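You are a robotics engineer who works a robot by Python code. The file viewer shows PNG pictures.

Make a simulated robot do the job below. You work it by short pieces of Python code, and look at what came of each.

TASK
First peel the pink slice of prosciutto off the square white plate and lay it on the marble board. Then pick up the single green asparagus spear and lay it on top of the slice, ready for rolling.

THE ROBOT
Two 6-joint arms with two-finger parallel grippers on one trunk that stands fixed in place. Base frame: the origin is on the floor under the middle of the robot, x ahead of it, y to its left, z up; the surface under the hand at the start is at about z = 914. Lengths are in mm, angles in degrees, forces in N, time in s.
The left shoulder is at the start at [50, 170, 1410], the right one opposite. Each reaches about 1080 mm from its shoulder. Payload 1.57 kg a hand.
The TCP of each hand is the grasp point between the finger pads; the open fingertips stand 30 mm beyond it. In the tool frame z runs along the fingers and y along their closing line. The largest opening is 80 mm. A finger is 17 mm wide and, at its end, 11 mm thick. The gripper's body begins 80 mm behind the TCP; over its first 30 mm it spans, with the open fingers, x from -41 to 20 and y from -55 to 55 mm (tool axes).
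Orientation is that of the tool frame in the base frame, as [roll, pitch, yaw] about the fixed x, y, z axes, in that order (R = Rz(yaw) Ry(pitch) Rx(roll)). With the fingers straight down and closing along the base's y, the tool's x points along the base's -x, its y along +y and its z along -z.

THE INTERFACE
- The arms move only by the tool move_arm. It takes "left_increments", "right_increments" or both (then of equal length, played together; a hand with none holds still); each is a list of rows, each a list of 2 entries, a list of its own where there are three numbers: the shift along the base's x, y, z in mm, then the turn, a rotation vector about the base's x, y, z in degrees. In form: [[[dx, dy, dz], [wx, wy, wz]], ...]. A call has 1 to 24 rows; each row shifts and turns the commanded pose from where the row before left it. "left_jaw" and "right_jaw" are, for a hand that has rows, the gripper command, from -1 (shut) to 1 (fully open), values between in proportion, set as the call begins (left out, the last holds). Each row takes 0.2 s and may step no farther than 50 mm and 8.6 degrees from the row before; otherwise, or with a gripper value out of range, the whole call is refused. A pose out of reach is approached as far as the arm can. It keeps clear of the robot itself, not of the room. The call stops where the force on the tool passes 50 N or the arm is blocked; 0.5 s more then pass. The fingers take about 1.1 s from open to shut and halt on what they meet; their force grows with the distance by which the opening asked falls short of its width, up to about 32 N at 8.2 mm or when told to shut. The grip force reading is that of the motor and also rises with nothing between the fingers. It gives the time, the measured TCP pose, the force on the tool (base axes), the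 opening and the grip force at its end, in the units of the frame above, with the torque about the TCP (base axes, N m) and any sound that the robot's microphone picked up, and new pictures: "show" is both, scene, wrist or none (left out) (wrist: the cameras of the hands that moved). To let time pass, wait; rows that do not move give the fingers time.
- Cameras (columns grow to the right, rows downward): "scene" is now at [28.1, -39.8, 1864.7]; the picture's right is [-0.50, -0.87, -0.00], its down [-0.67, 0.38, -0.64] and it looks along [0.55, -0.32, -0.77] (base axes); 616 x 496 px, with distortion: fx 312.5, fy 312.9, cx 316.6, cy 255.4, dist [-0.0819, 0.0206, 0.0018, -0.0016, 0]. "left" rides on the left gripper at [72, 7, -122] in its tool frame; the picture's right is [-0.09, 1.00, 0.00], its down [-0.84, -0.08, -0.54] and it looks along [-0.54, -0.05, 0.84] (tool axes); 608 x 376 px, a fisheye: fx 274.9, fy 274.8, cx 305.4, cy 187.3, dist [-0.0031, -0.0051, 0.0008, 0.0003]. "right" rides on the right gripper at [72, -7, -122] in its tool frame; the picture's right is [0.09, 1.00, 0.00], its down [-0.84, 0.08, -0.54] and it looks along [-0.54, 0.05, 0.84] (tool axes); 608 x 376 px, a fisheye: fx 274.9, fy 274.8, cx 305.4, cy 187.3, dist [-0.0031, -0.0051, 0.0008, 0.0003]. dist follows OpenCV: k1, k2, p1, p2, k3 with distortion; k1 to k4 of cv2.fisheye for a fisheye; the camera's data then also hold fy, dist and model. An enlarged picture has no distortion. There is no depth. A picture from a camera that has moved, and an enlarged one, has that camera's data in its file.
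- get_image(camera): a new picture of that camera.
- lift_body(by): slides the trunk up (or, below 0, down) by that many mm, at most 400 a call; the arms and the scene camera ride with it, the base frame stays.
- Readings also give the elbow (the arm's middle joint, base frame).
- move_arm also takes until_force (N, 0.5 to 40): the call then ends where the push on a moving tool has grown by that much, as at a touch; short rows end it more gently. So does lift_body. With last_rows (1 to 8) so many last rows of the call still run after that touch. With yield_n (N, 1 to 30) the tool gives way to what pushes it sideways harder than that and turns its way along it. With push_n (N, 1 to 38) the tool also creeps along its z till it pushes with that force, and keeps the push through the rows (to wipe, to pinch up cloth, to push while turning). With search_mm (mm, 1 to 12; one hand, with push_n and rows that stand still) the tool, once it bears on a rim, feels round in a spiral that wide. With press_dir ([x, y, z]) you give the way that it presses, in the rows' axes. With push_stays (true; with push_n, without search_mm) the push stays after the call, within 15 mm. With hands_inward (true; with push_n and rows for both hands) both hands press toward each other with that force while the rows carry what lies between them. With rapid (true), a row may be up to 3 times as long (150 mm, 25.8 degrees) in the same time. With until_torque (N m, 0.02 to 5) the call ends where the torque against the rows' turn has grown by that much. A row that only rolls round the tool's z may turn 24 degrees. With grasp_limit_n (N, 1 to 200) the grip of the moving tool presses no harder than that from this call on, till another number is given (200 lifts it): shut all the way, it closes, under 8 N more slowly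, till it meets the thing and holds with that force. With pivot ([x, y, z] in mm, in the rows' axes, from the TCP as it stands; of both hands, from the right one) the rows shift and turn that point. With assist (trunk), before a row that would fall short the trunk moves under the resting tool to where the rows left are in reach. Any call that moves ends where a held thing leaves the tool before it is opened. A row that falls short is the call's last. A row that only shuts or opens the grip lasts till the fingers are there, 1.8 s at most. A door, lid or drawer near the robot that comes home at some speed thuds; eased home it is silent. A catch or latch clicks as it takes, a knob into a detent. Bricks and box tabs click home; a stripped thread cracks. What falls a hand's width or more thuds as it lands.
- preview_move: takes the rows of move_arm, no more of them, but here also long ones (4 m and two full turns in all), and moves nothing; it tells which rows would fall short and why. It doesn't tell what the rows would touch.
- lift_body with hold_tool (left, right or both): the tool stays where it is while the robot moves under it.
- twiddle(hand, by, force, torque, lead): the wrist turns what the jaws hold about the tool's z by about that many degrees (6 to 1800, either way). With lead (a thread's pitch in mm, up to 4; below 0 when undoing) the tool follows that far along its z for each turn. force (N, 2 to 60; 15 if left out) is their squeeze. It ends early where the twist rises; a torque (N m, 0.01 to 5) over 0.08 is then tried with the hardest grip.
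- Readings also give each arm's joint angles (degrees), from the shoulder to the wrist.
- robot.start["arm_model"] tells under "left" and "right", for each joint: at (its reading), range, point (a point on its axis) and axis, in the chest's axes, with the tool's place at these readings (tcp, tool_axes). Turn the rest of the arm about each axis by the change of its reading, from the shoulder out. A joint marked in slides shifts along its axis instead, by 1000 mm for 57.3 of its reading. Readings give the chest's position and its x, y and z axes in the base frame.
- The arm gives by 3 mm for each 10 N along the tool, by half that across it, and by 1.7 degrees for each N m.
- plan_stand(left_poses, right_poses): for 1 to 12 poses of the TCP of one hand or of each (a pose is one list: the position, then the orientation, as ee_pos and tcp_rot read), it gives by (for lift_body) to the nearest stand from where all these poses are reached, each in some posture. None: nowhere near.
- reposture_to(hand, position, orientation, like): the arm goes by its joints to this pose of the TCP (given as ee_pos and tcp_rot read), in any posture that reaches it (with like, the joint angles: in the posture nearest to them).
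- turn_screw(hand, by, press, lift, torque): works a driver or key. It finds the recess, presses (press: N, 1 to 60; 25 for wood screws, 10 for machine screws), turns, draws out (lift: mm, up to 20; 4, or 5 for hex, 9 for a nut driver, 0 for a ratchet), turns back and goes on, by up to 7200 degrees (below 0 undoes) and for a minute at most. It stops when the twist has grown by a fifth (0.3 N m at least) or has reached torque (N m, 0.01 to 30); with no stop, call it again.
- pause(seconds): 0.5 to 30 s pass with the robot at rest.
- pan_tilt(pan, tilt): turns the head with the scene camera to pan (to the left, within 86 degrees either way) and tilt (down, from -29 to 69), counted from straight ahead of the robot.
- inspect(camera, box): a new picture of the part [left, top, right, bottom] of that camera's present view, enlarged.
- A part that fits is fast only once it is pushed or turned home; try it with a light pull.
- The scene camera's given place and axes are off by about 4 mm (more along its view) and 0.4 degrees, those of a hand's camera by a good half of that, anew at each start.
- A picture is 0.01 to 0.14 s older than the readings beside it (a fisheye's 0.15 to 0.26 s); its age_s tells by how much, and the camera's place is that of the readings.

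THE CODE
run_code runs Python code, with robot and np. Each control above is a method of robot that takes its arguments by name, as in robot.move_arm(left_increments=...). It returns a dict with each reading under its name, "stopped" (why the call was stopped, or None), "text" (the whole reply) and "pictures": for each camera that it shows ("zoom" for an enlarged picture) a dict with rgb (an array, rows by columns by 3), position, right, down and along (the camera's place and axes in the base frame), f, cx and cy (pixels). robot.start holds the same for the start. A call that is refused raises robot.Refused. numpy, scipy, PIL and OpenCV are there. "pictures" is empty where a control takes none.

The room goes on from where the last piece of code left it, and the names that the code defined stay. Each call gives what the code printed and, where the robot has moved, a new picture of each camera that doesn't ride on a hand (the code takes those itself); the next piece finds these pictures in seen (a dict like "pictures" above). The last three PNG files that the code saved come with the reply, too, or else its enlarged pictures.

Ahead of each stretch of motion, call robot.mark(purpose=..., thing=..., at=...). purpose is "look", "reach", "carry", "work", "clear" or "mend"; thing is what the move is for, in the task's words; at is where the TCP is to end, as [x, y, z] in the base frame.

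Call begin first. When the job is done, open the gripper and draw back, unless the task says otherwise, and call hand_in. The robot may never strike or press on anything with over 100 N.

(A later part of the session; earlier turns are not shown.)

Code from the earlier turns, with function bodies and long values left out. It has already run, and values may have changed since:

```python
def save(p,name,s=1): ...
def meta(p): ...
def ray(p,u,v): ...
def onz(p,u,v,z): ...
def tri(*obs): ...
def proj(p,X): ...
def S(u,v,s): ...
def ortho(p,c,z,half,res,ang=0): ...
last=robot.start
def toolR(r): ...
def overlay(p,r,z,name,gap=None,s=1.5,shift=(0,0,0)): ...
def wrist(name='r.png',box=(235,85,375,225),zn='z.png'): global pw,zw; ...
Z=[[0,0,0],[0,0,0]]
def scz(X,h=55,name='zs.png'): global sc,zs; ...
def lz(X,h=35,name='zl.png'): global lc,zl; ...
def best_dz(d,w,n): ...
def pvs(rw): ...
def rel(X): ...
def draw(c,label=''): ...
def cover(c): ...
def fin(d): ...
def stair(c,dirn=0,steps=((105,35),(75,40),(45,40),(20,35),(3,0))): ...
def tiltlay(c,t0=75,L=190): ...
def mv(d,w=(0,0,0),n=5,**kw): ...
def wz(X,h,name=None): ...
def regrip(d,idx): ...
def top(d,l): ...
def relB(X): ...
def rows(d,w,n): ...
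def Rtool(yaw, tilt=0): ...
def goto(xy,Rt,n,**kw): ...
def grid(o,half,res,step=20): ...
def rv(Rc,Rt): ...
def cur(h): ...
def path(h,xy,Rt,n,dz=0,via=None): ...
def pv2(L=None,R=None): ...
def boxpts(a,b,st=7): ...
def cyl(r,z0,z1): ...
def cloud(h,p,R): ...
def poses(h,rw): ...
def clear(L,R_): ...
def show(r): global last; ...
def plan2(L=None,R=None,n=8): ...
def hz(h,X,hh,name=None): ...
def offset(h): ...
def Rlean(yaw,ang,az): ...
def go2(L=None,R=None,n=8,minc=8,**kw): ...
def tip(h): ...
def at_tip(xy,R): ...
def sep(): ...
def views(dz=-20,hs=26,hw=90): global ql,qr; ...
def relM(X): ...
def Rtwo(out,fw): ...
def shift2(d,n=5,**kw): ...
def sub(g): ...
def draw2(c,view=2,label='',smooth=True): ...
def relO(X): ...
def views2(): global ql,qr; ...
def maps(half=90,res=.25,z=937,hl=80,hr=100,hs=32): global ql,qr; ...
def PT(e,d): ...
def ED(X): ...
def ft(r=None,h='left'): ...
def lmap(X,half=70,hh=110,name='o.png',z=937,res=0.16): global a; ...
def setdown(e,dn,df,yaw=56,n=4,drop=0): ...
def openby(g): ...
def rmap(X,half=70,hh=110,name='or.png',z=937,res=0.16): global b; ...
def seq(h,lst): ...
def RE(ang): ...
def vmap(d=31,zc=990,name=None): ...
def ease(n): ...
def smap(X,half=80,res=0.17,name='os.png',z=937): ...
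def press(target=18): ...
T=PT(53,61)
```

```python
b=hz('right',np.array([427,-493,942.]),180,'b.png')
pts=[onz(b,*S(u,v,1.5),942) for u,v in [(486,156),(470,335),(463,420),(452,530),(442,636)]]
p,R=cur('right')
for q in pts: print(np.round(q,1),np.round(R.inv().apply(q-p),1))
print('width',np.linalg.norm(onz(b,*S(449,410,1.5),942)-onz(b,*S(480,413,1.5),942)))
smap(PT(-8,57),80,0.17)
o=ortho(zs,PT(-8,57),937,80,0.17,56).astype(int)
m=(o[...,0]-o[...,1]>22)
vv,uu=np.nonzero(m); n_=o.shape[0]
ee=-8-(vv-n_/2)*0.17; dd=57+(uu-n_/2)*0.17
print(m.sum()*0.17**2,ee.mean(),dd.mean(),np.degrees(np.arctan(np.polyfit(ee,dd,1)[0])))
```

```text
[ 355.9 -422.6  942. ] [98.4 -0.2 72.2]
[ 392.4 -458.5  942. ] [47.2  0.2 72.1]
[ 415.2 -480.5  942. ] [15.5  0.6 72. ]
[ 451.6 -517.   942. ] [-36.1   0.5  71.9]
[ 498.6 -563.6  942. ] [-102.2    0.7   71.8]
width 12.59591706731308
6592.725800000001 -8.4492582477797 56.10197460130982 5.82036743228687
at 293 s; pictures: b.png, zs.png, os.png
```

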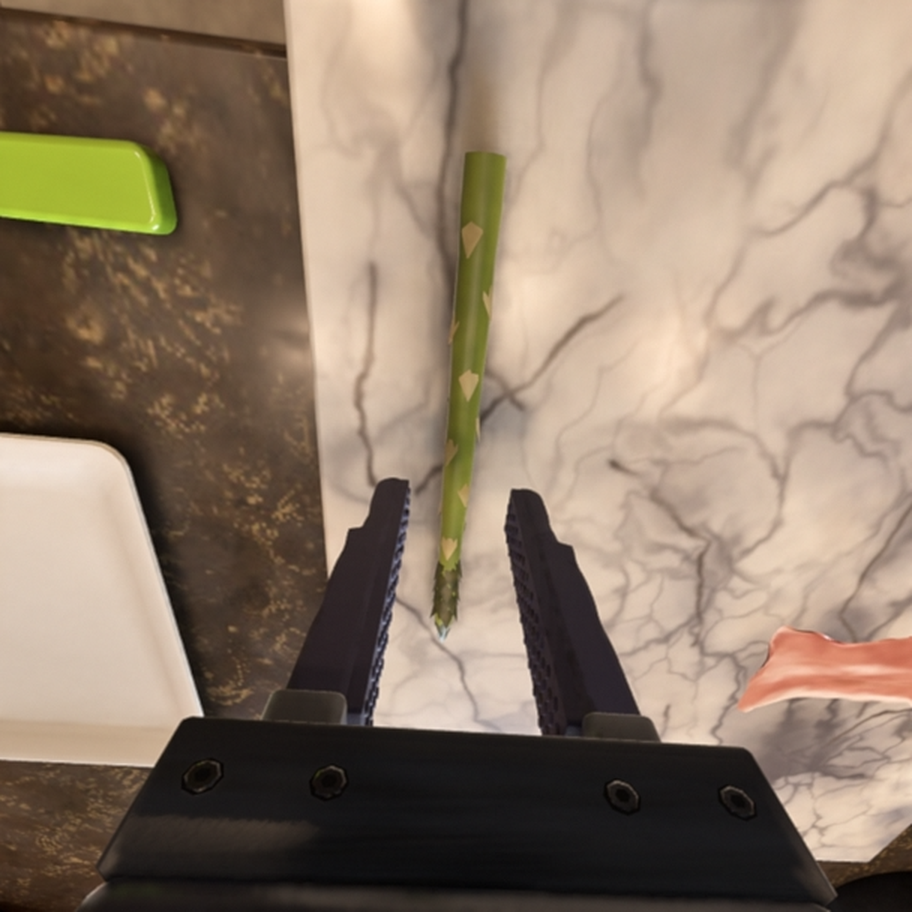

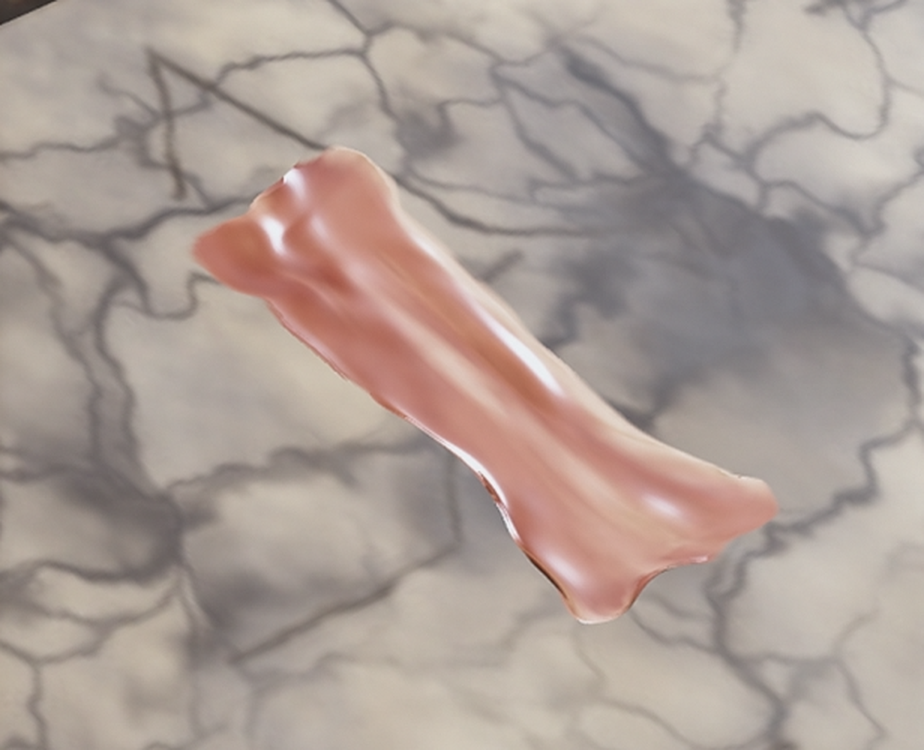

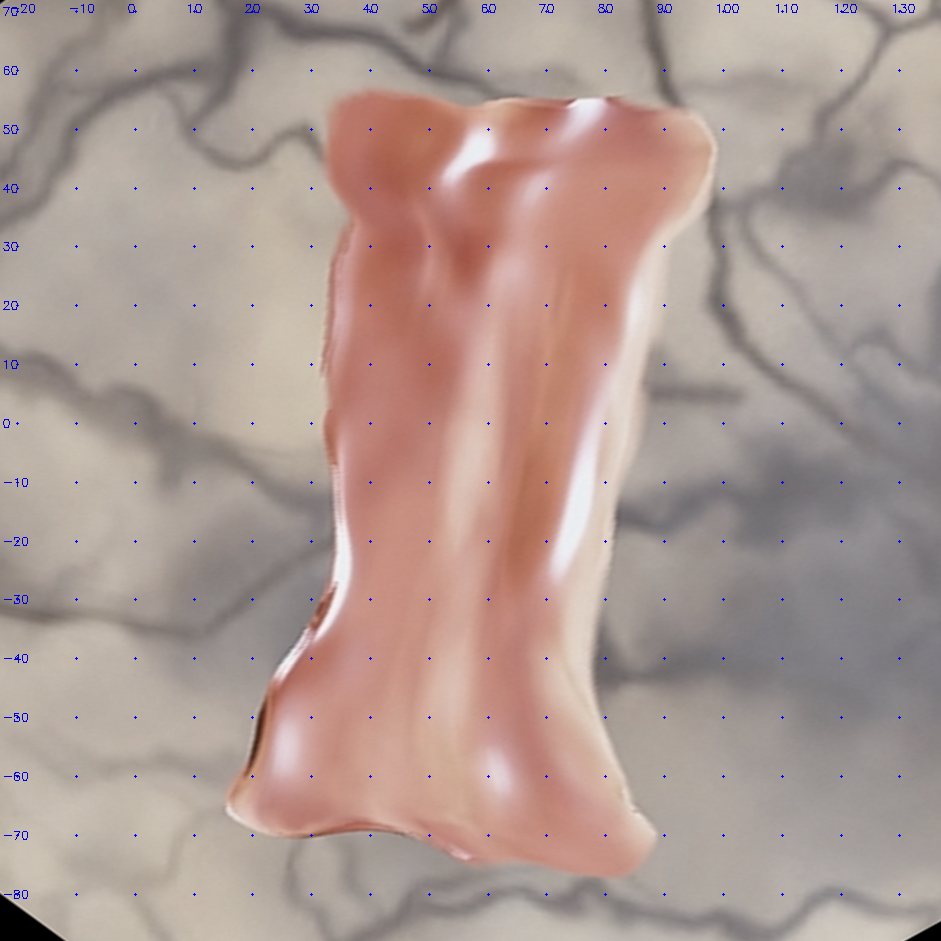

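```python
robot.mark(purpose='reach',thing='green asparagus spear',at=[425.7,-492.1,967.5])
show(robot.lift_body(by=-46.5,until_force=3)); ft(h='right')
show(robot.move_arm(right_increments=[Z],right_jaw=-1,grasp_limit_n=9)); ft(h='right')
b0=hz('right',np.array([427,-493,942.]),120,'b0.png')
TP=PT(-9,56.5); print(TP)
if last['right_finger_gap']>7:
    robot.mark(purpose='carry',thing='green asparagus spear',at=[float(TP[0]),float(TP[1]),969.5])
    show(robot.lift_body(by=32)); ft(h='right')
    b1=hz('right',tip('right'),150,'b1.png')
```

```text
t 296.2 None
  left [[559.1, -0.8, 966.9], [179.9, -0.3, 89.6], [-0.3, 0.2, -0.8], 38.7, 0.1, [-18.6, 0.0, 3.9, 4.0, -0.3, -90.0, -71.7]]
  right [[425.3, -491.1, 966.7], [179.9, -0.1, 135.1], [0.7, 0.2, -0.1], 34.0, 0.0, [40.5, 0.0, 2.7, 2.7, 0.1, -90.0, 4.4]]
   right tip (-239.8, -103.3, 936.7) F(e,d,z) 0.6 0.5 -0.1 T(e,d,z) 0.019 0.011 0.0 gap 34.0 0.0
t 298.4 None
  left [[559.1, -0.8, 967.0], [179.9, -0.3, 89.6], [0.7, -0.4, -0.8], 38.7, 0.0, [-18.6, 0.0, 3.9, 4.0, -0.3, -90.0, -71.7]]
  right [[426.4, -490.8, 966.9], [179.9, 0.1, 135.1], [0.2, -1.2, -0.2], 13.4, 7.5, [40.4, 0.0, 2.7, 2.7, 0.0, -89.9, 4.5]]
   right tip (-238.9, -102.4, 936.9) F(e,d,z) -0.9 0.8 -0.2 T(e,d,z) 0.039 -0.014 0.01 gap 13.4 7.5
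[ 686.80788672 -389.0557372   936.        ]
t 299.5 None
  left [[560.2, 0.1, 999.6], [179.9, -0.3, 89.6], [-0.2, 0.1, 0.4], 38.7, 0.0, [-18.5, 0.0, 3.9, 4.0, -0.3, -90.0, -71.8]]
  right [[425.9, -490.9, 1000.7], [179.9, 0.1, 135.1], [0.8, -0.4, -0.3], 13.4, 7.4, [40.5, 0.0, 2.7, 2.7, 0.0, -89.9, 4.4]]
   right tip (-239.3, -102.8, 970.7) F(e,d,z) 0.1 0.9 -0.3 T(e,d,z) -0.008 -0.03 0.02 gap 13.4 7.4
at 300 s; pictures: scene, b0.png, b1.png
```

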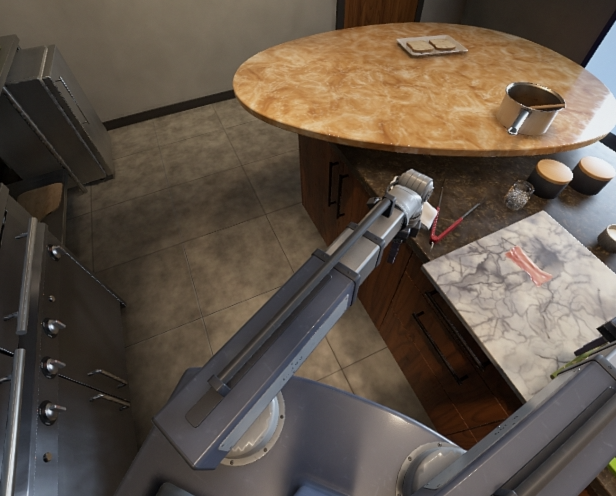

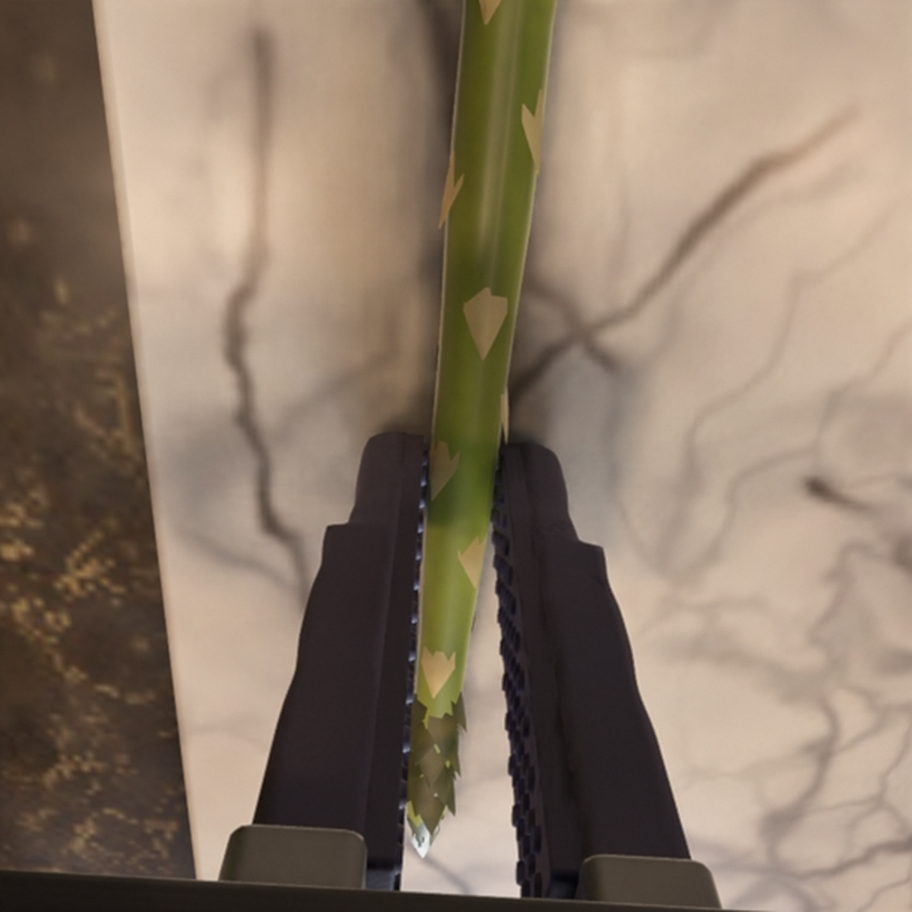

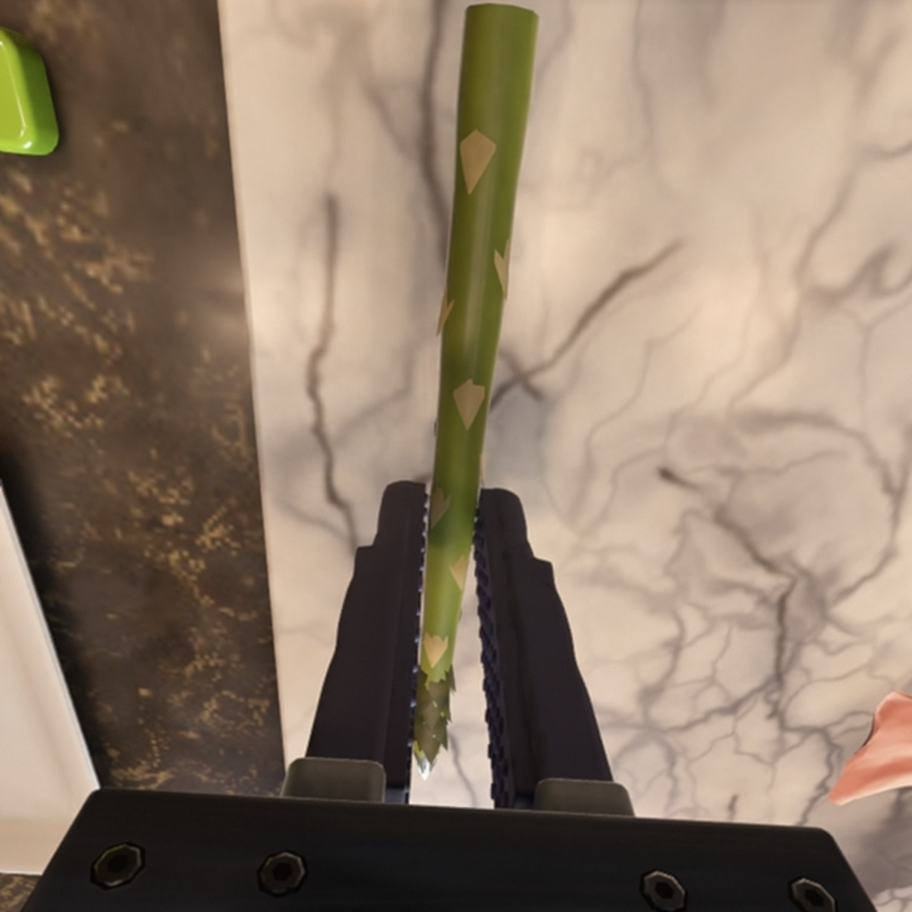

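```python
go2(R=(TP[:2],Rtool(230)),n=15); ft(h='right')
b1=hz('right',tip('right'),150,'b1.png'); rmap(PT(-9,57),110,170,res=0.24)
```

```text
ok clear [300, 298, 295, 292, 288, 284, 279, 274, 269, 263, 257, 251, 242, 237, 236]
t 302.9 None
  left [[560.5, -0.0, 999.5], [179.9, -0.3, 89.6], [0.0, 0.2, 0.0], 38.7, 0.1, [-18.6, 0.0, 3.9, 4.0, -0.3, -90.0, -71.8]]
  right [[686.1, -387.8, 998.9], [-179.9, 0.0, -129.9], [0.2, 0.3, -0.2], 13.4, 7.7, [18.9, 0.0, 7.8, 7.8, 0.0, -89.8, -69.0]]
   right tip (-8.4, 55.3, 968.9) F(e,d,z) 0.4 -0.0 -0.2 T(e,d,z) -0.047 0.02 0.0 gap 13.4 7.7
at 303 s; pictures: scene, b1.png, or.png
```

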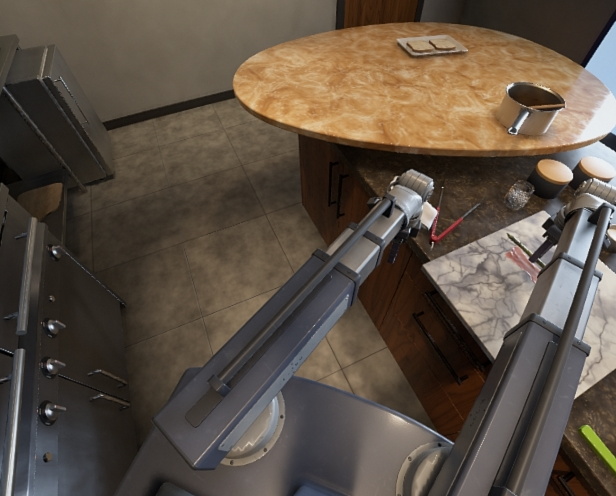

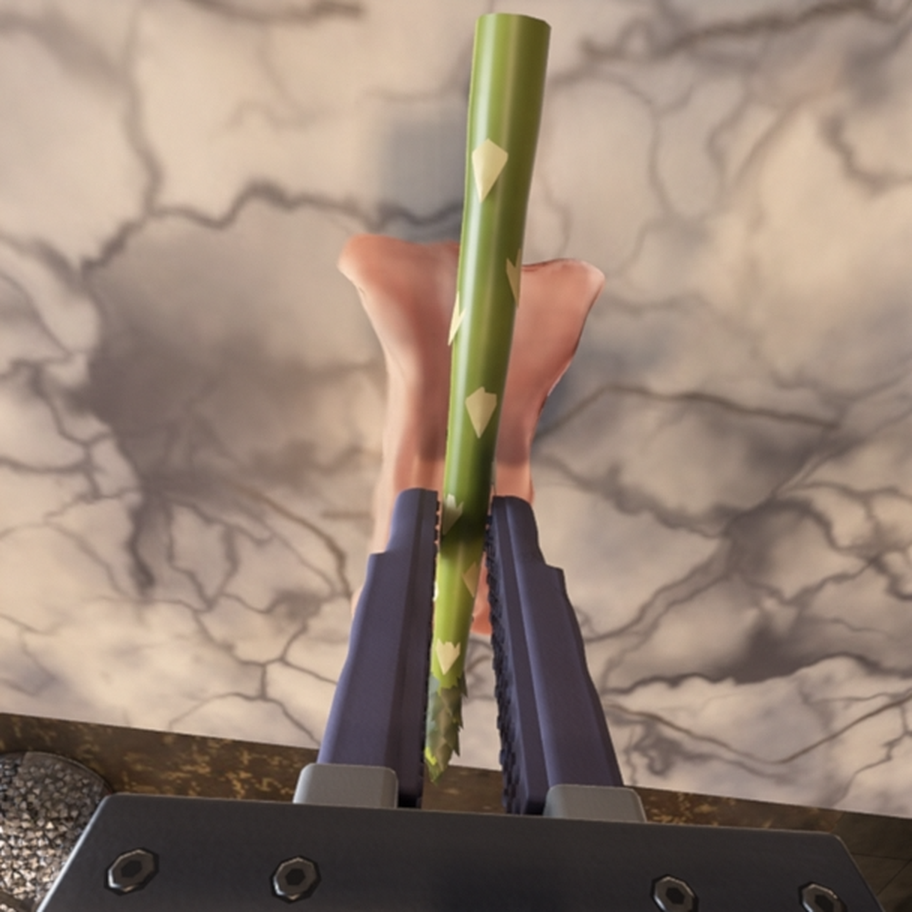

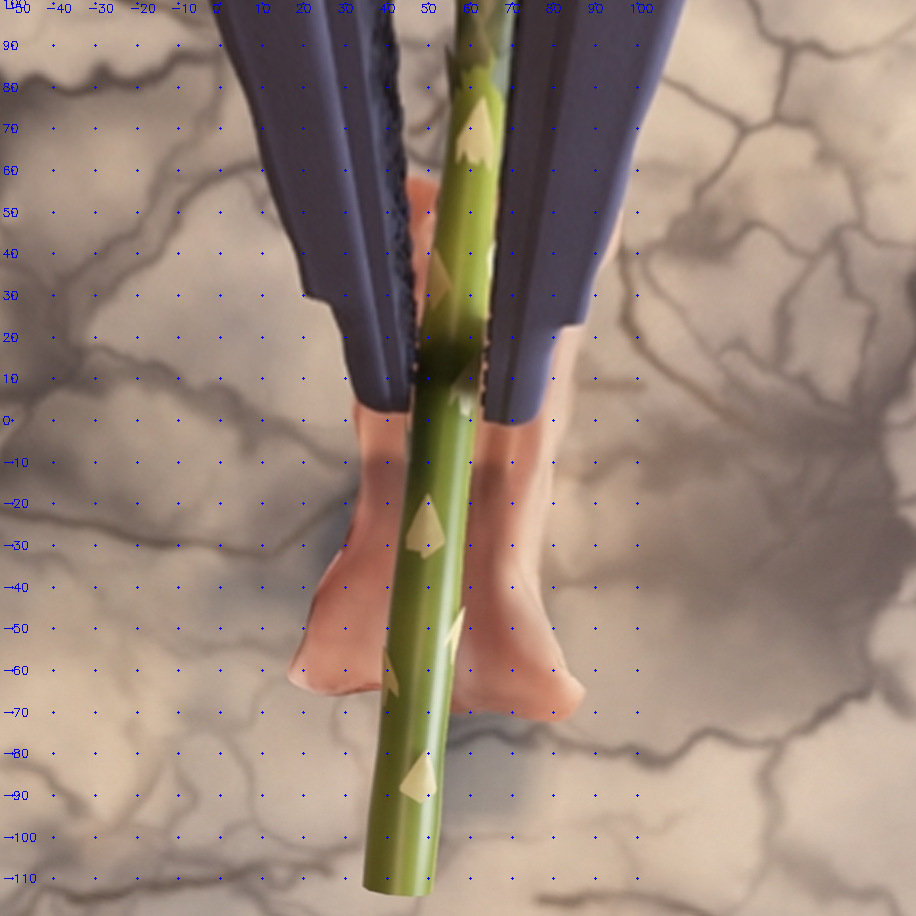

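```python
show(robot.lift_body(by=-32,until_force=2)); ft(h='right')
b0=hz('right',tip('right'),150,'b0.png')
if cur('right')[0][2]<972:
    robot.mark(purpose='clear',thing='green asparagus spear',at=[float(TP[0]),float(TP[1]),1090])
    show(robot.move_arm(right_increments=[Z],right_jaw=30/40-1)); ft(h='right')
    b1=hz('right',tip('right'),150,'b1.png')
scz(PT(-9,57),32)
```

```text
t 305.8 the force on the tool changed by as much as was asked; the commanded pose is now the measured one
  left [[559.6, 0.1, 966.5], [179.9, -0.3, 89.6], [-0.6, -0.7, 0.0], 38.7, 0.1, [-18.6, 0.0, 3.9, 4.0, -0.3, -90.0, -71.8]]
  right [[687.0, -388.0, 966.6], [-179.9, 0.1, -129.9], [-0.1, 0.7, 3.2], 13.4, 7.9, [18.9, 0.0, 7.8, 7.8, 0.0, -89.9, -68.9]]
   right tip (-8.0, 56.1, 936.6) F(e,d,z) 0.5 -0.5 3.2 T(e,d,z) 0.061 -0.017 0.01 gap 13.4 7.9
t 306.9 None
  left [[559.8, -0.1, 966.3], [179.9, -0.3, 89.6], [-0.5, -0.8, 0.1], 38.7, 0.0, [-18.6, 0.0, 3.9, 4.0, -0.3, -90.0, -71.8]]
  right [[685.2, -387.7, 967.4], [-180.0, 0.1, -129.9], [0.5, 0.6, -0.7], 30.1, 0.0, [18.9, 0.0, 7.8, 7.8, 0.1, -89.9, -68.9]]
   right tip (-8.7, 54.4, 937.4) F(e,d,z) 0.8 0.1 -0.7 T(e,d,z) -0.025 -0.019 -0.01 gap 30.1 0.0
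at 307 s; pictures: scene, b0.png, b1.png, zs.png
```

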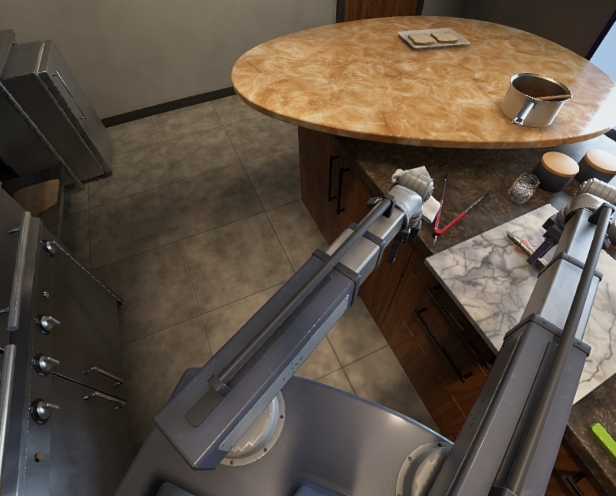

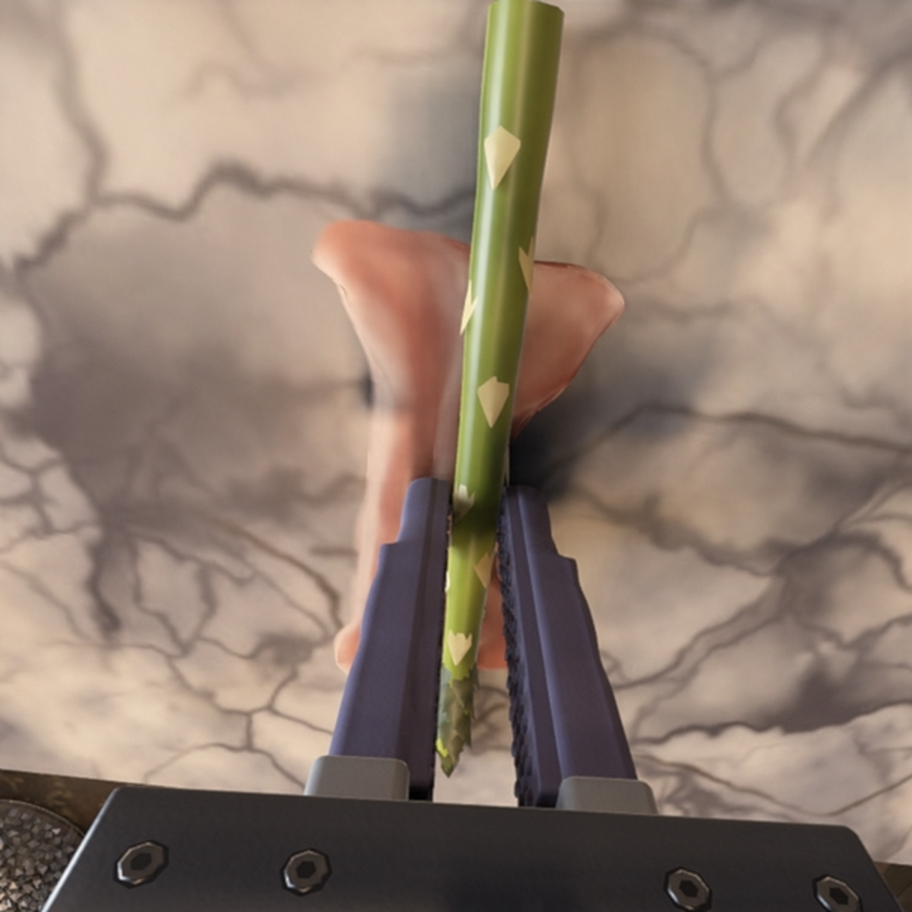

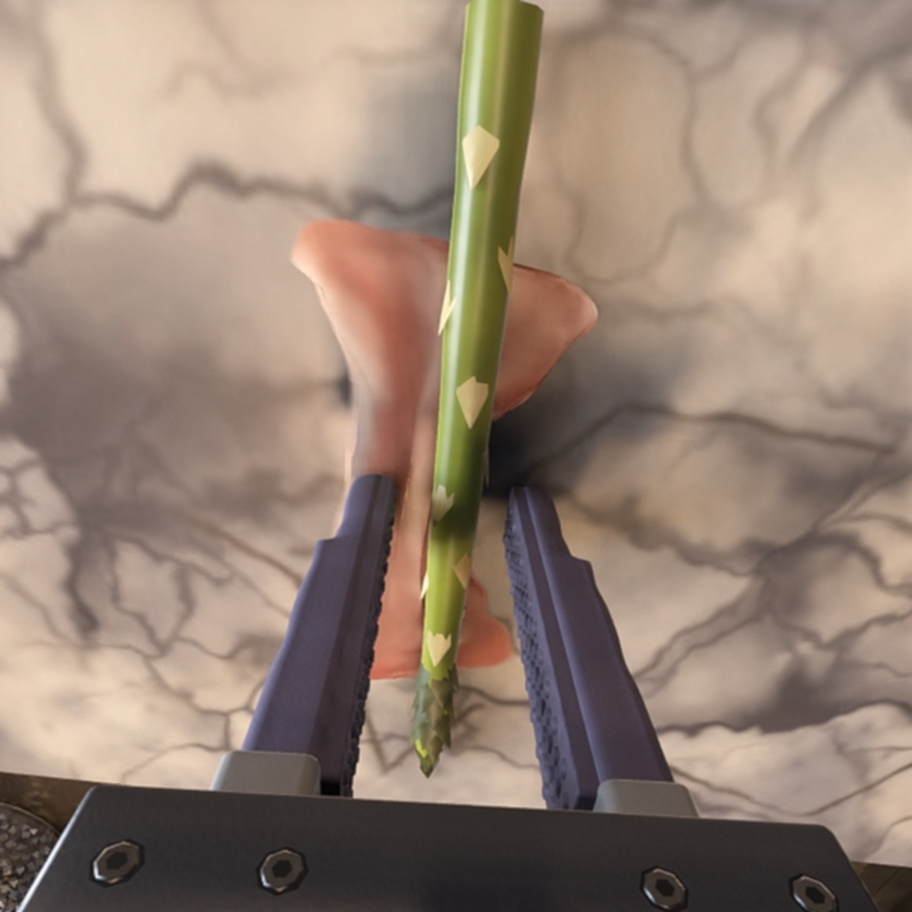

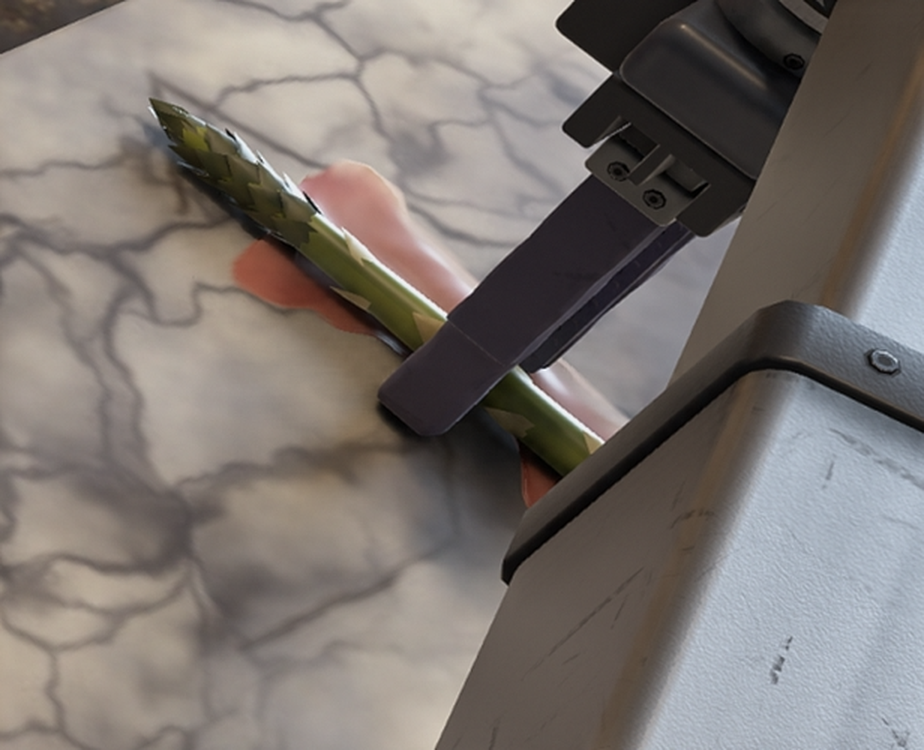

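```python
show(robot.lift_body(by=70)); ft(h='right')
robot.pause(seconds=0.6)
rmap(PT(-9,57),110,150,res=0.24); b1=hz('right',PT(-9,57),60,'b1.png'); scz(PT(-9,57),32)
```

```text
t 308.4 None
  left [[560.7, -0.4, 1036.6], [179.9, -0.3, 89.6], [0.2, -0.7, -0.9], 38.7, 0.0, [-18.5, 0.0, 3.8, 4.0, -0.3, -90.0, -71.8]]
  right [[687.7, -388.7, 1036.4], [-180.0, 0.1, -129.9], [0.2, -0.2, 0.3], 30.1, 0.0, [18.9, 0.0, 7.8, 7.8, 0.1, -89.9, -68.9]]
   right tip (-8.2, 57.0, 1006.4) F(e,d,z) -0.1 0.3 0.3 T(e,d,z) 0.005 -0.028 -0.02 gap 30.1 0.0
at 309 s; pictures: scene, or.png, b1.png, zs.png
```

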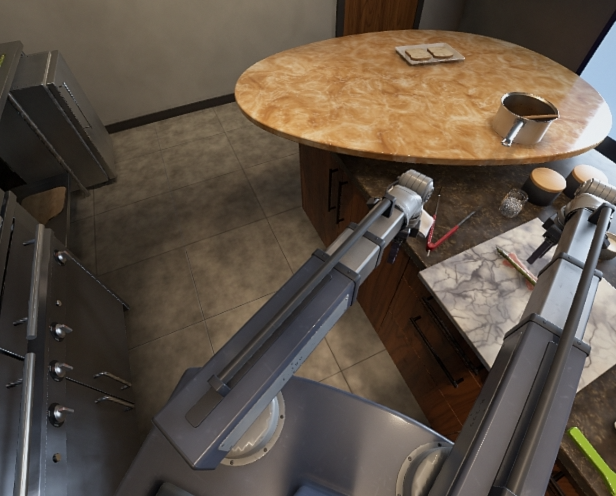

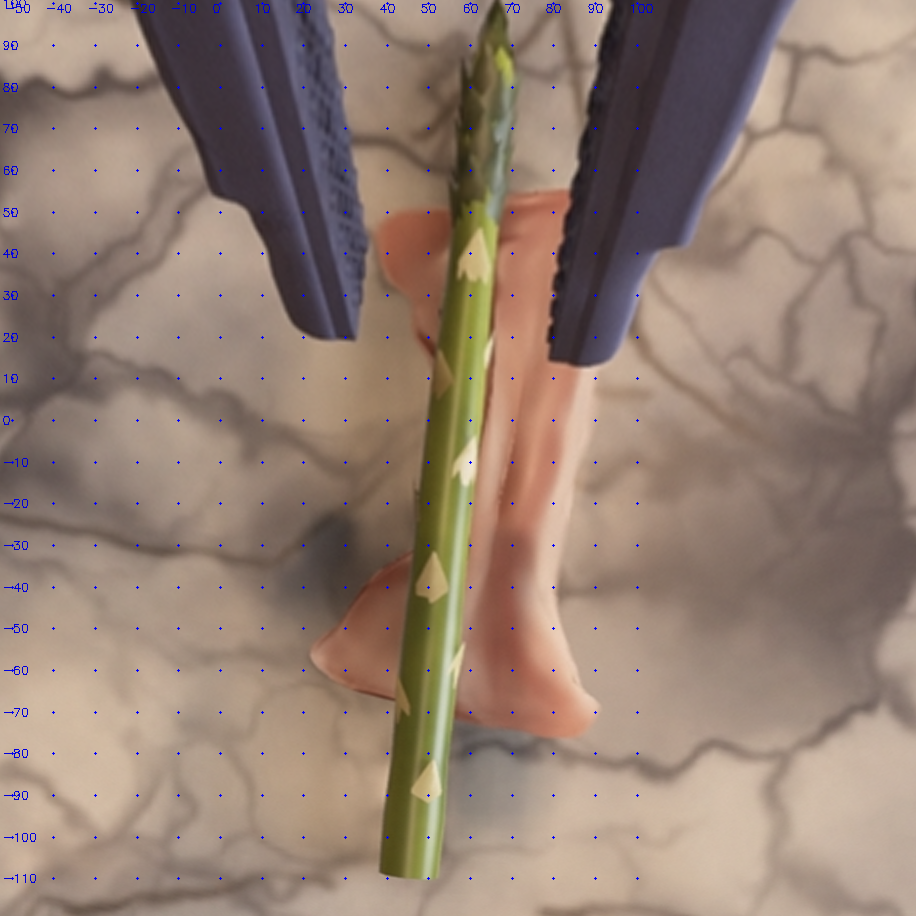

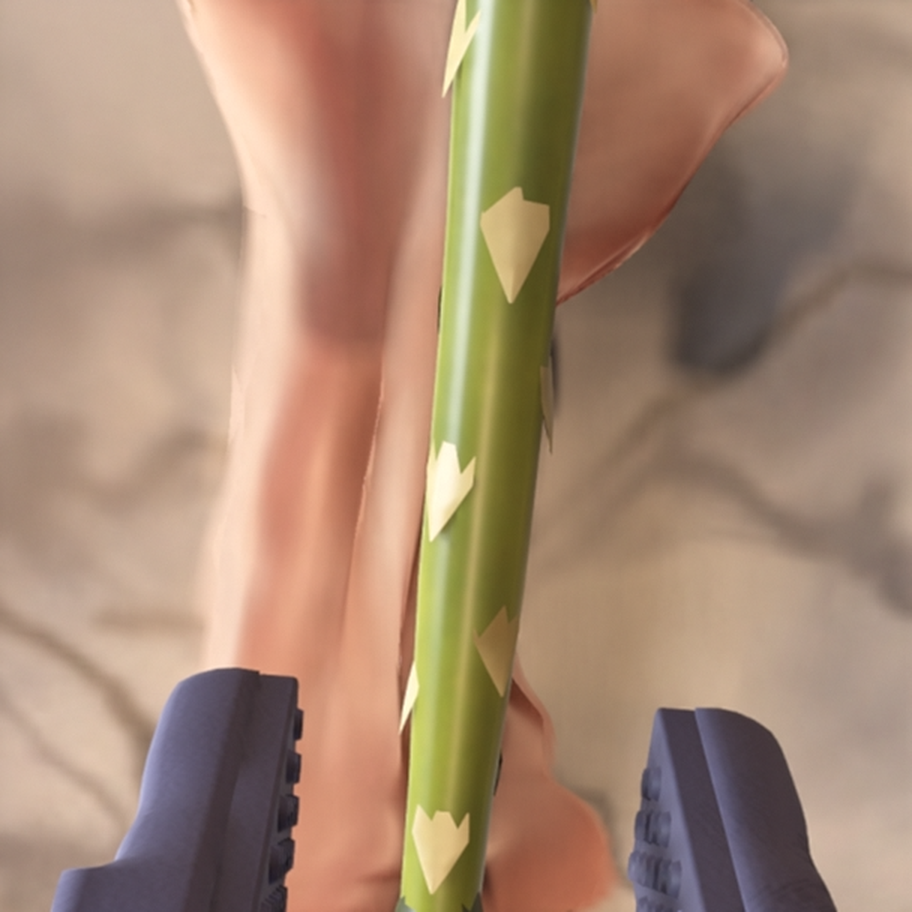

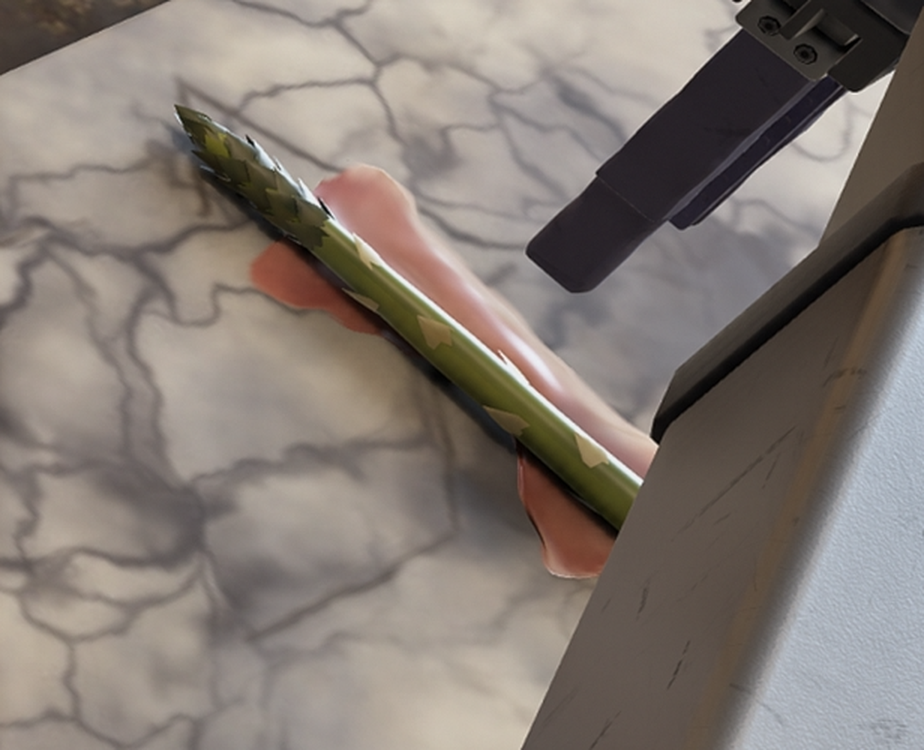

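```python
T2=PT(-10,69.5)
robot.mark(purpose='mend',thing='green asparagus spear',at=[float(T2[0]),float(T2[1]),972])
show(robot.move_arm(right_increments=[Z],right_jaw=23/40-1))
show(robot.lift_body(by=-66.5)); ft(h='right')
b0=hz('right',tip('right'),70,'b0.png'); scz(PT(-9,57),22,'zs0.png')
```

```text
t 309.8 None
  left [[560.7, -0.3, 1036.7], [179.9, -0.3, 89.6], [-0.4, 0.1, -0.2], 38.7, 0.0, [-18.5, 0.0, 3.9, 4.0, -0.3, -90.0, -71.8]]
  right [[687.3, -389.1, 1036.6], [179.8, 0.1, -130.0], [-0.2, -0.5, -0.6], 24.4, 0.0, [18.9, 0.0, 7.8, 7.8, 0.1, -90.0, -68.9]]
t 311.1 None
  left [[559.3, 0.4, 970.1], [179.9, -0.3, 89.6], [0.2, -0.5, 0.2], 38.7, 0.0, [-18.6, 0.0, 3.8, 4.0, -0.3, -90.0, -71.8]]
  right [[685.5, -387.0, 969.6], [179.8, 0.1, -130.0], [-0.7, 1.0, -0.6], 24.4, 0.0, [18.9, 0.0, 7.8, 7.8, 0.1, -90.0, -68.9]]
   right tip (-8.0, 54.2, 939.6) F(e,d,z) 0.4 -1.1 -0.6 T(e,d,z) -0.011 0.019 -0.03 gap 24.4 0.0
at 311 s; pictures: scene, b0.png, zs0.png
```

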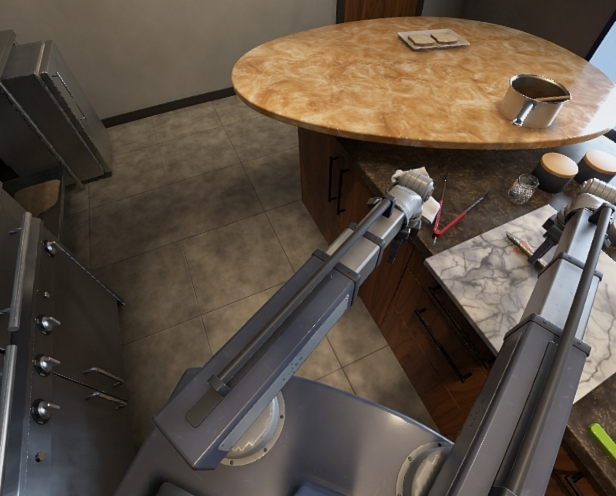

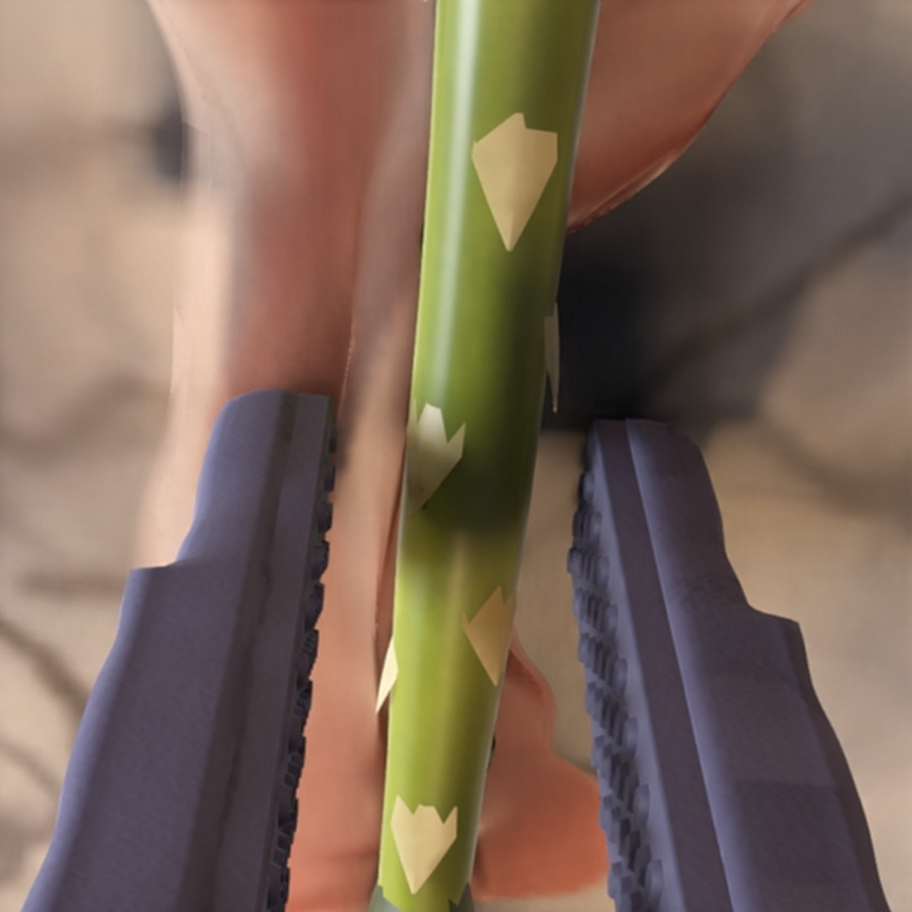

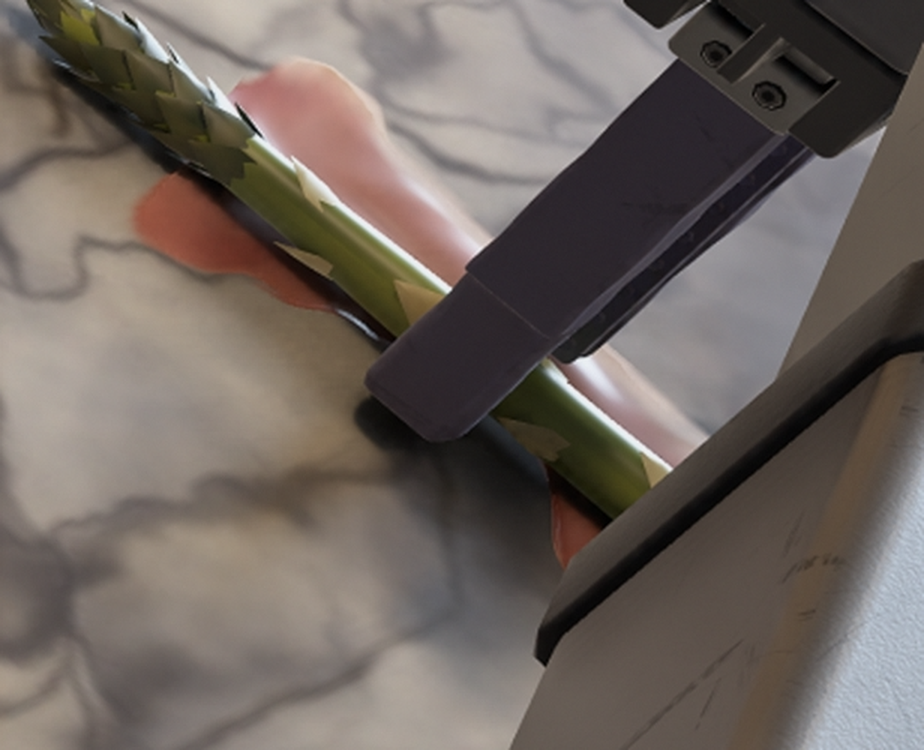

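```python
show(robot.move_arm(right_increments=[Z],right_jaw=-1,grasp_limit_n=9)); ft(h='right')
zg=cur('right')[0][2]
if last['right_finger_gap']>9:
    show(robot.lift_body(by=24)); ft(h='right')
b0=hz('right',tip('right'),130,'b0.png'); smap(PT(-8,57),80,0.17)
```

```text
t 312.4 None
  left [[559.4, 0.3, 970.1], [179.9, -0.3, 89.6], [-0.4, -0.3, 0.2], 38.7, 0.0, [-18.6, 0.0, 3.8, 4.0, -0.3, -90.0, -71.8]]
  right [[685.7, -386.9, 969.5], [179.9, 0.1, -130.0], [0.2, -0.2, 1.2], 13.3, 8.3, [18.9, 0.0, 7.8, 7.8, 0.1, -90.0, -68.9]]
   right tip (-7.8, 54.3, 939.5) F(e,d,z) -0.1 0.3 1.2 T(e,d,z) -0.006 -0.008 0.04 gap 13.3 8.3
t 313.4 None
  left [[560.5, 0.8, 993.8], [179.9, -0.3, 89.6], [0.1, -0.3, -0.3], 38.7, 0.2, [-18.5, 0.0, 3.9, 4.0, -0.3, -90.0, -71.8]]
  right [[686.1, -387.9, 994.0], [179.9, 0.1, -130.0], [-0.4, 0.0, -0.7], 13.2, 8.6, [18.9, 0.0, 7.8, 7.8, 0.0, -90.0, -68.9]]
   right tip (-8.4, 55.2, 964.0) F(e,d,z) -0.2 -0.3 -0.7 T(e,d,z) -0.011 -0.017 0.0 gap 13.2 8.6
at 313 s; pictures: scene, b0.png, zs.png, os.png
```

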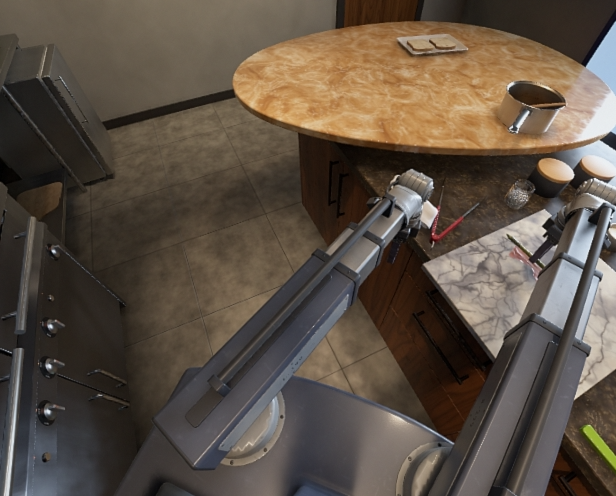

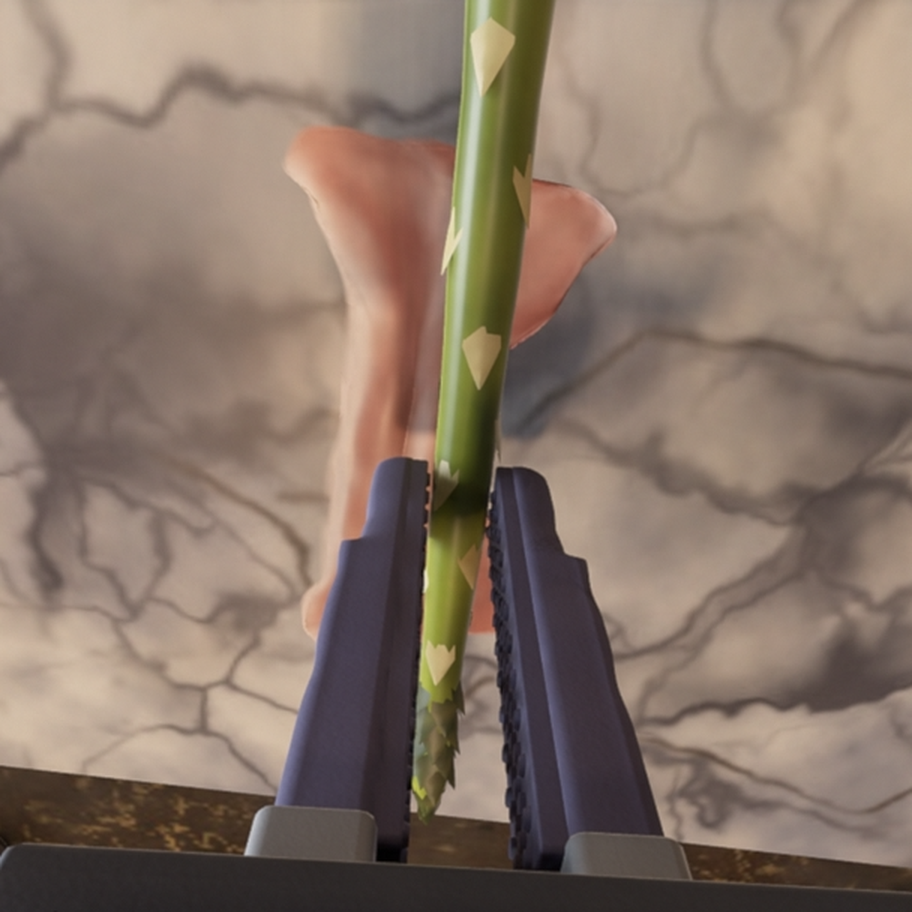

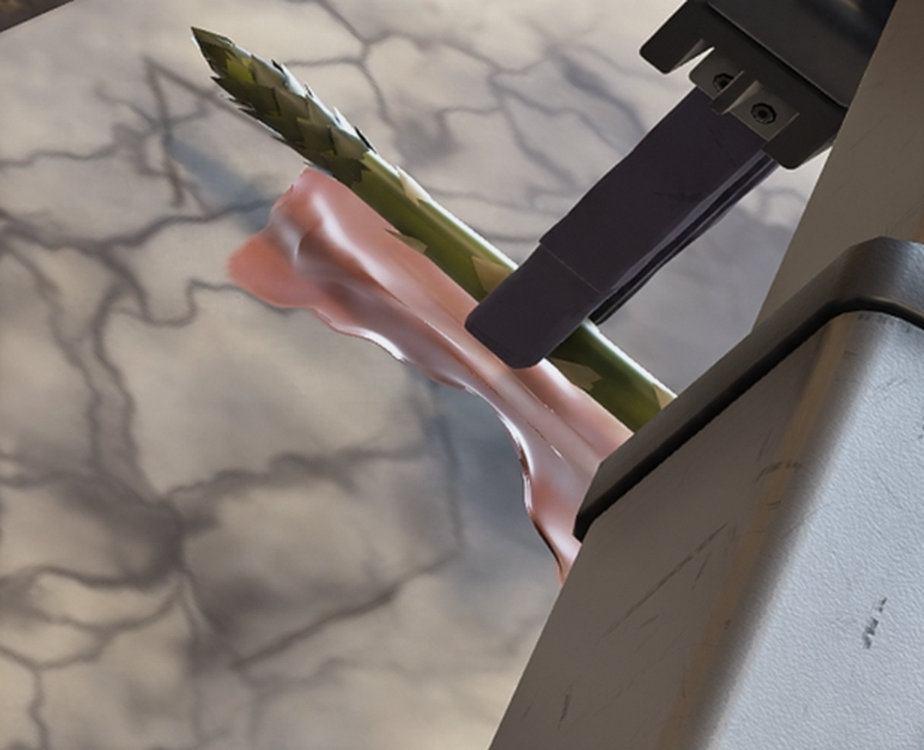

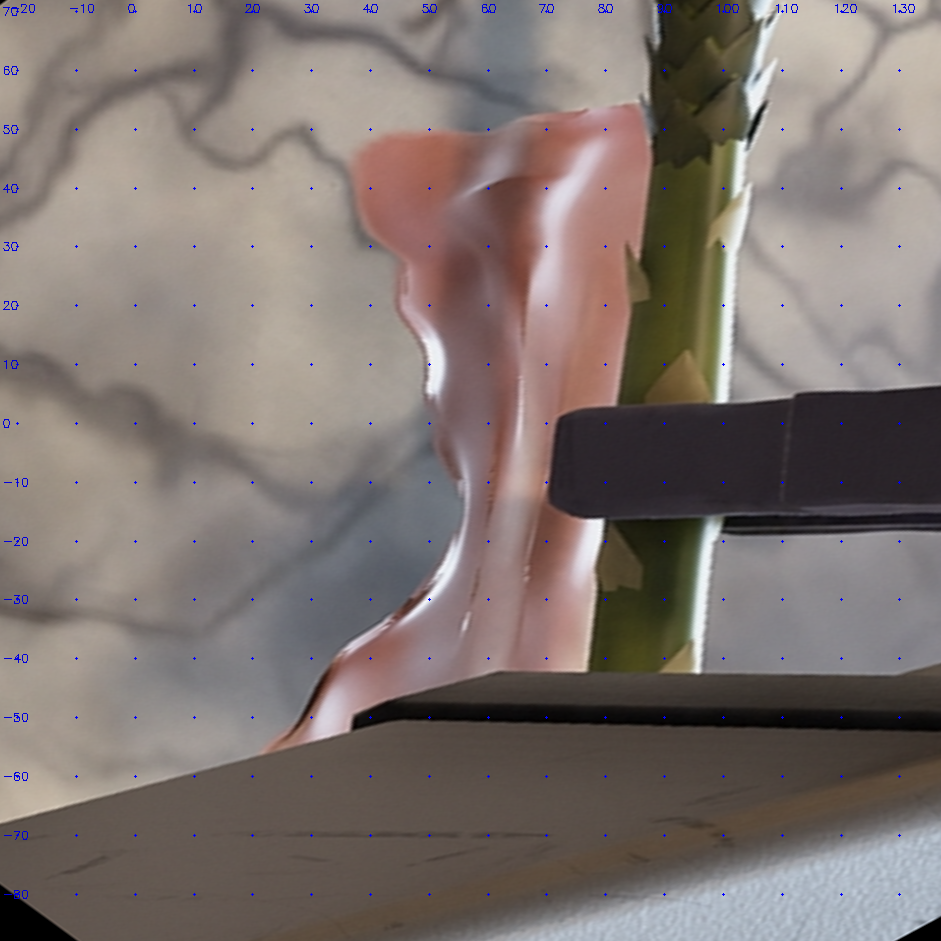

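```python
T=PT(-16,68.3)
robot.mark(purpose='mend',thing='pink slice of prosciutto',at=[float(T[0]),float(T[1]),965.5])
go2(L=(T[:2],Rtool(52,0.1)),R=at_tip(PT(-175,20),Rlean(230,22,140)),n=16,left_jaw=20.5/40-1)
ft(); ft(h='right')
lmap(PT(-12,62),75,130,res=0.16)
```

```text
ok clear [232, 222, 204, 186, 168, 152, 136, 121, 107, 95, 86, 81, 78, 76, 75, 75]
t 315.3 None
  left [[610.0, -153.9, 994.7], [179.6, -0.3, 75.3], [-0.2, 0.8, -0.2], 20.9, 0.1, [-30.1, 0.0, 7.0, 7.1, -0.3, -89.8, -74.6]]
  right [[632.1, -434.4, 996.8], [-170.6, 0.1, -130.1], [0.2, -0.2, -0.8], 13.3, 8.1, [23.6, 0.0, 5.8, 5.8, -2.7, -80.9, -73.3]]
!! left hand out of reach, approached as far as the arm can: row 7 (row 7: the arm can't take that pose from this posture; short by 22.0 mm and 2.0 degrees)
   left tip (143.2, -138.5, 964.7) F(e,d,z) 0.6 -0.6 -0.2 T(e,d,z) 0.003 -0.014 0.0 gap 20.9 0.1
   right tip (-77.7, 41.4, 967.2) F(e,d,z) -0.1 0.3 -0.8 T(e,d,z) 0.028 0.005 -0.01 gap 13.3 8.1
at 315 s; pictures: scene, o.png
```

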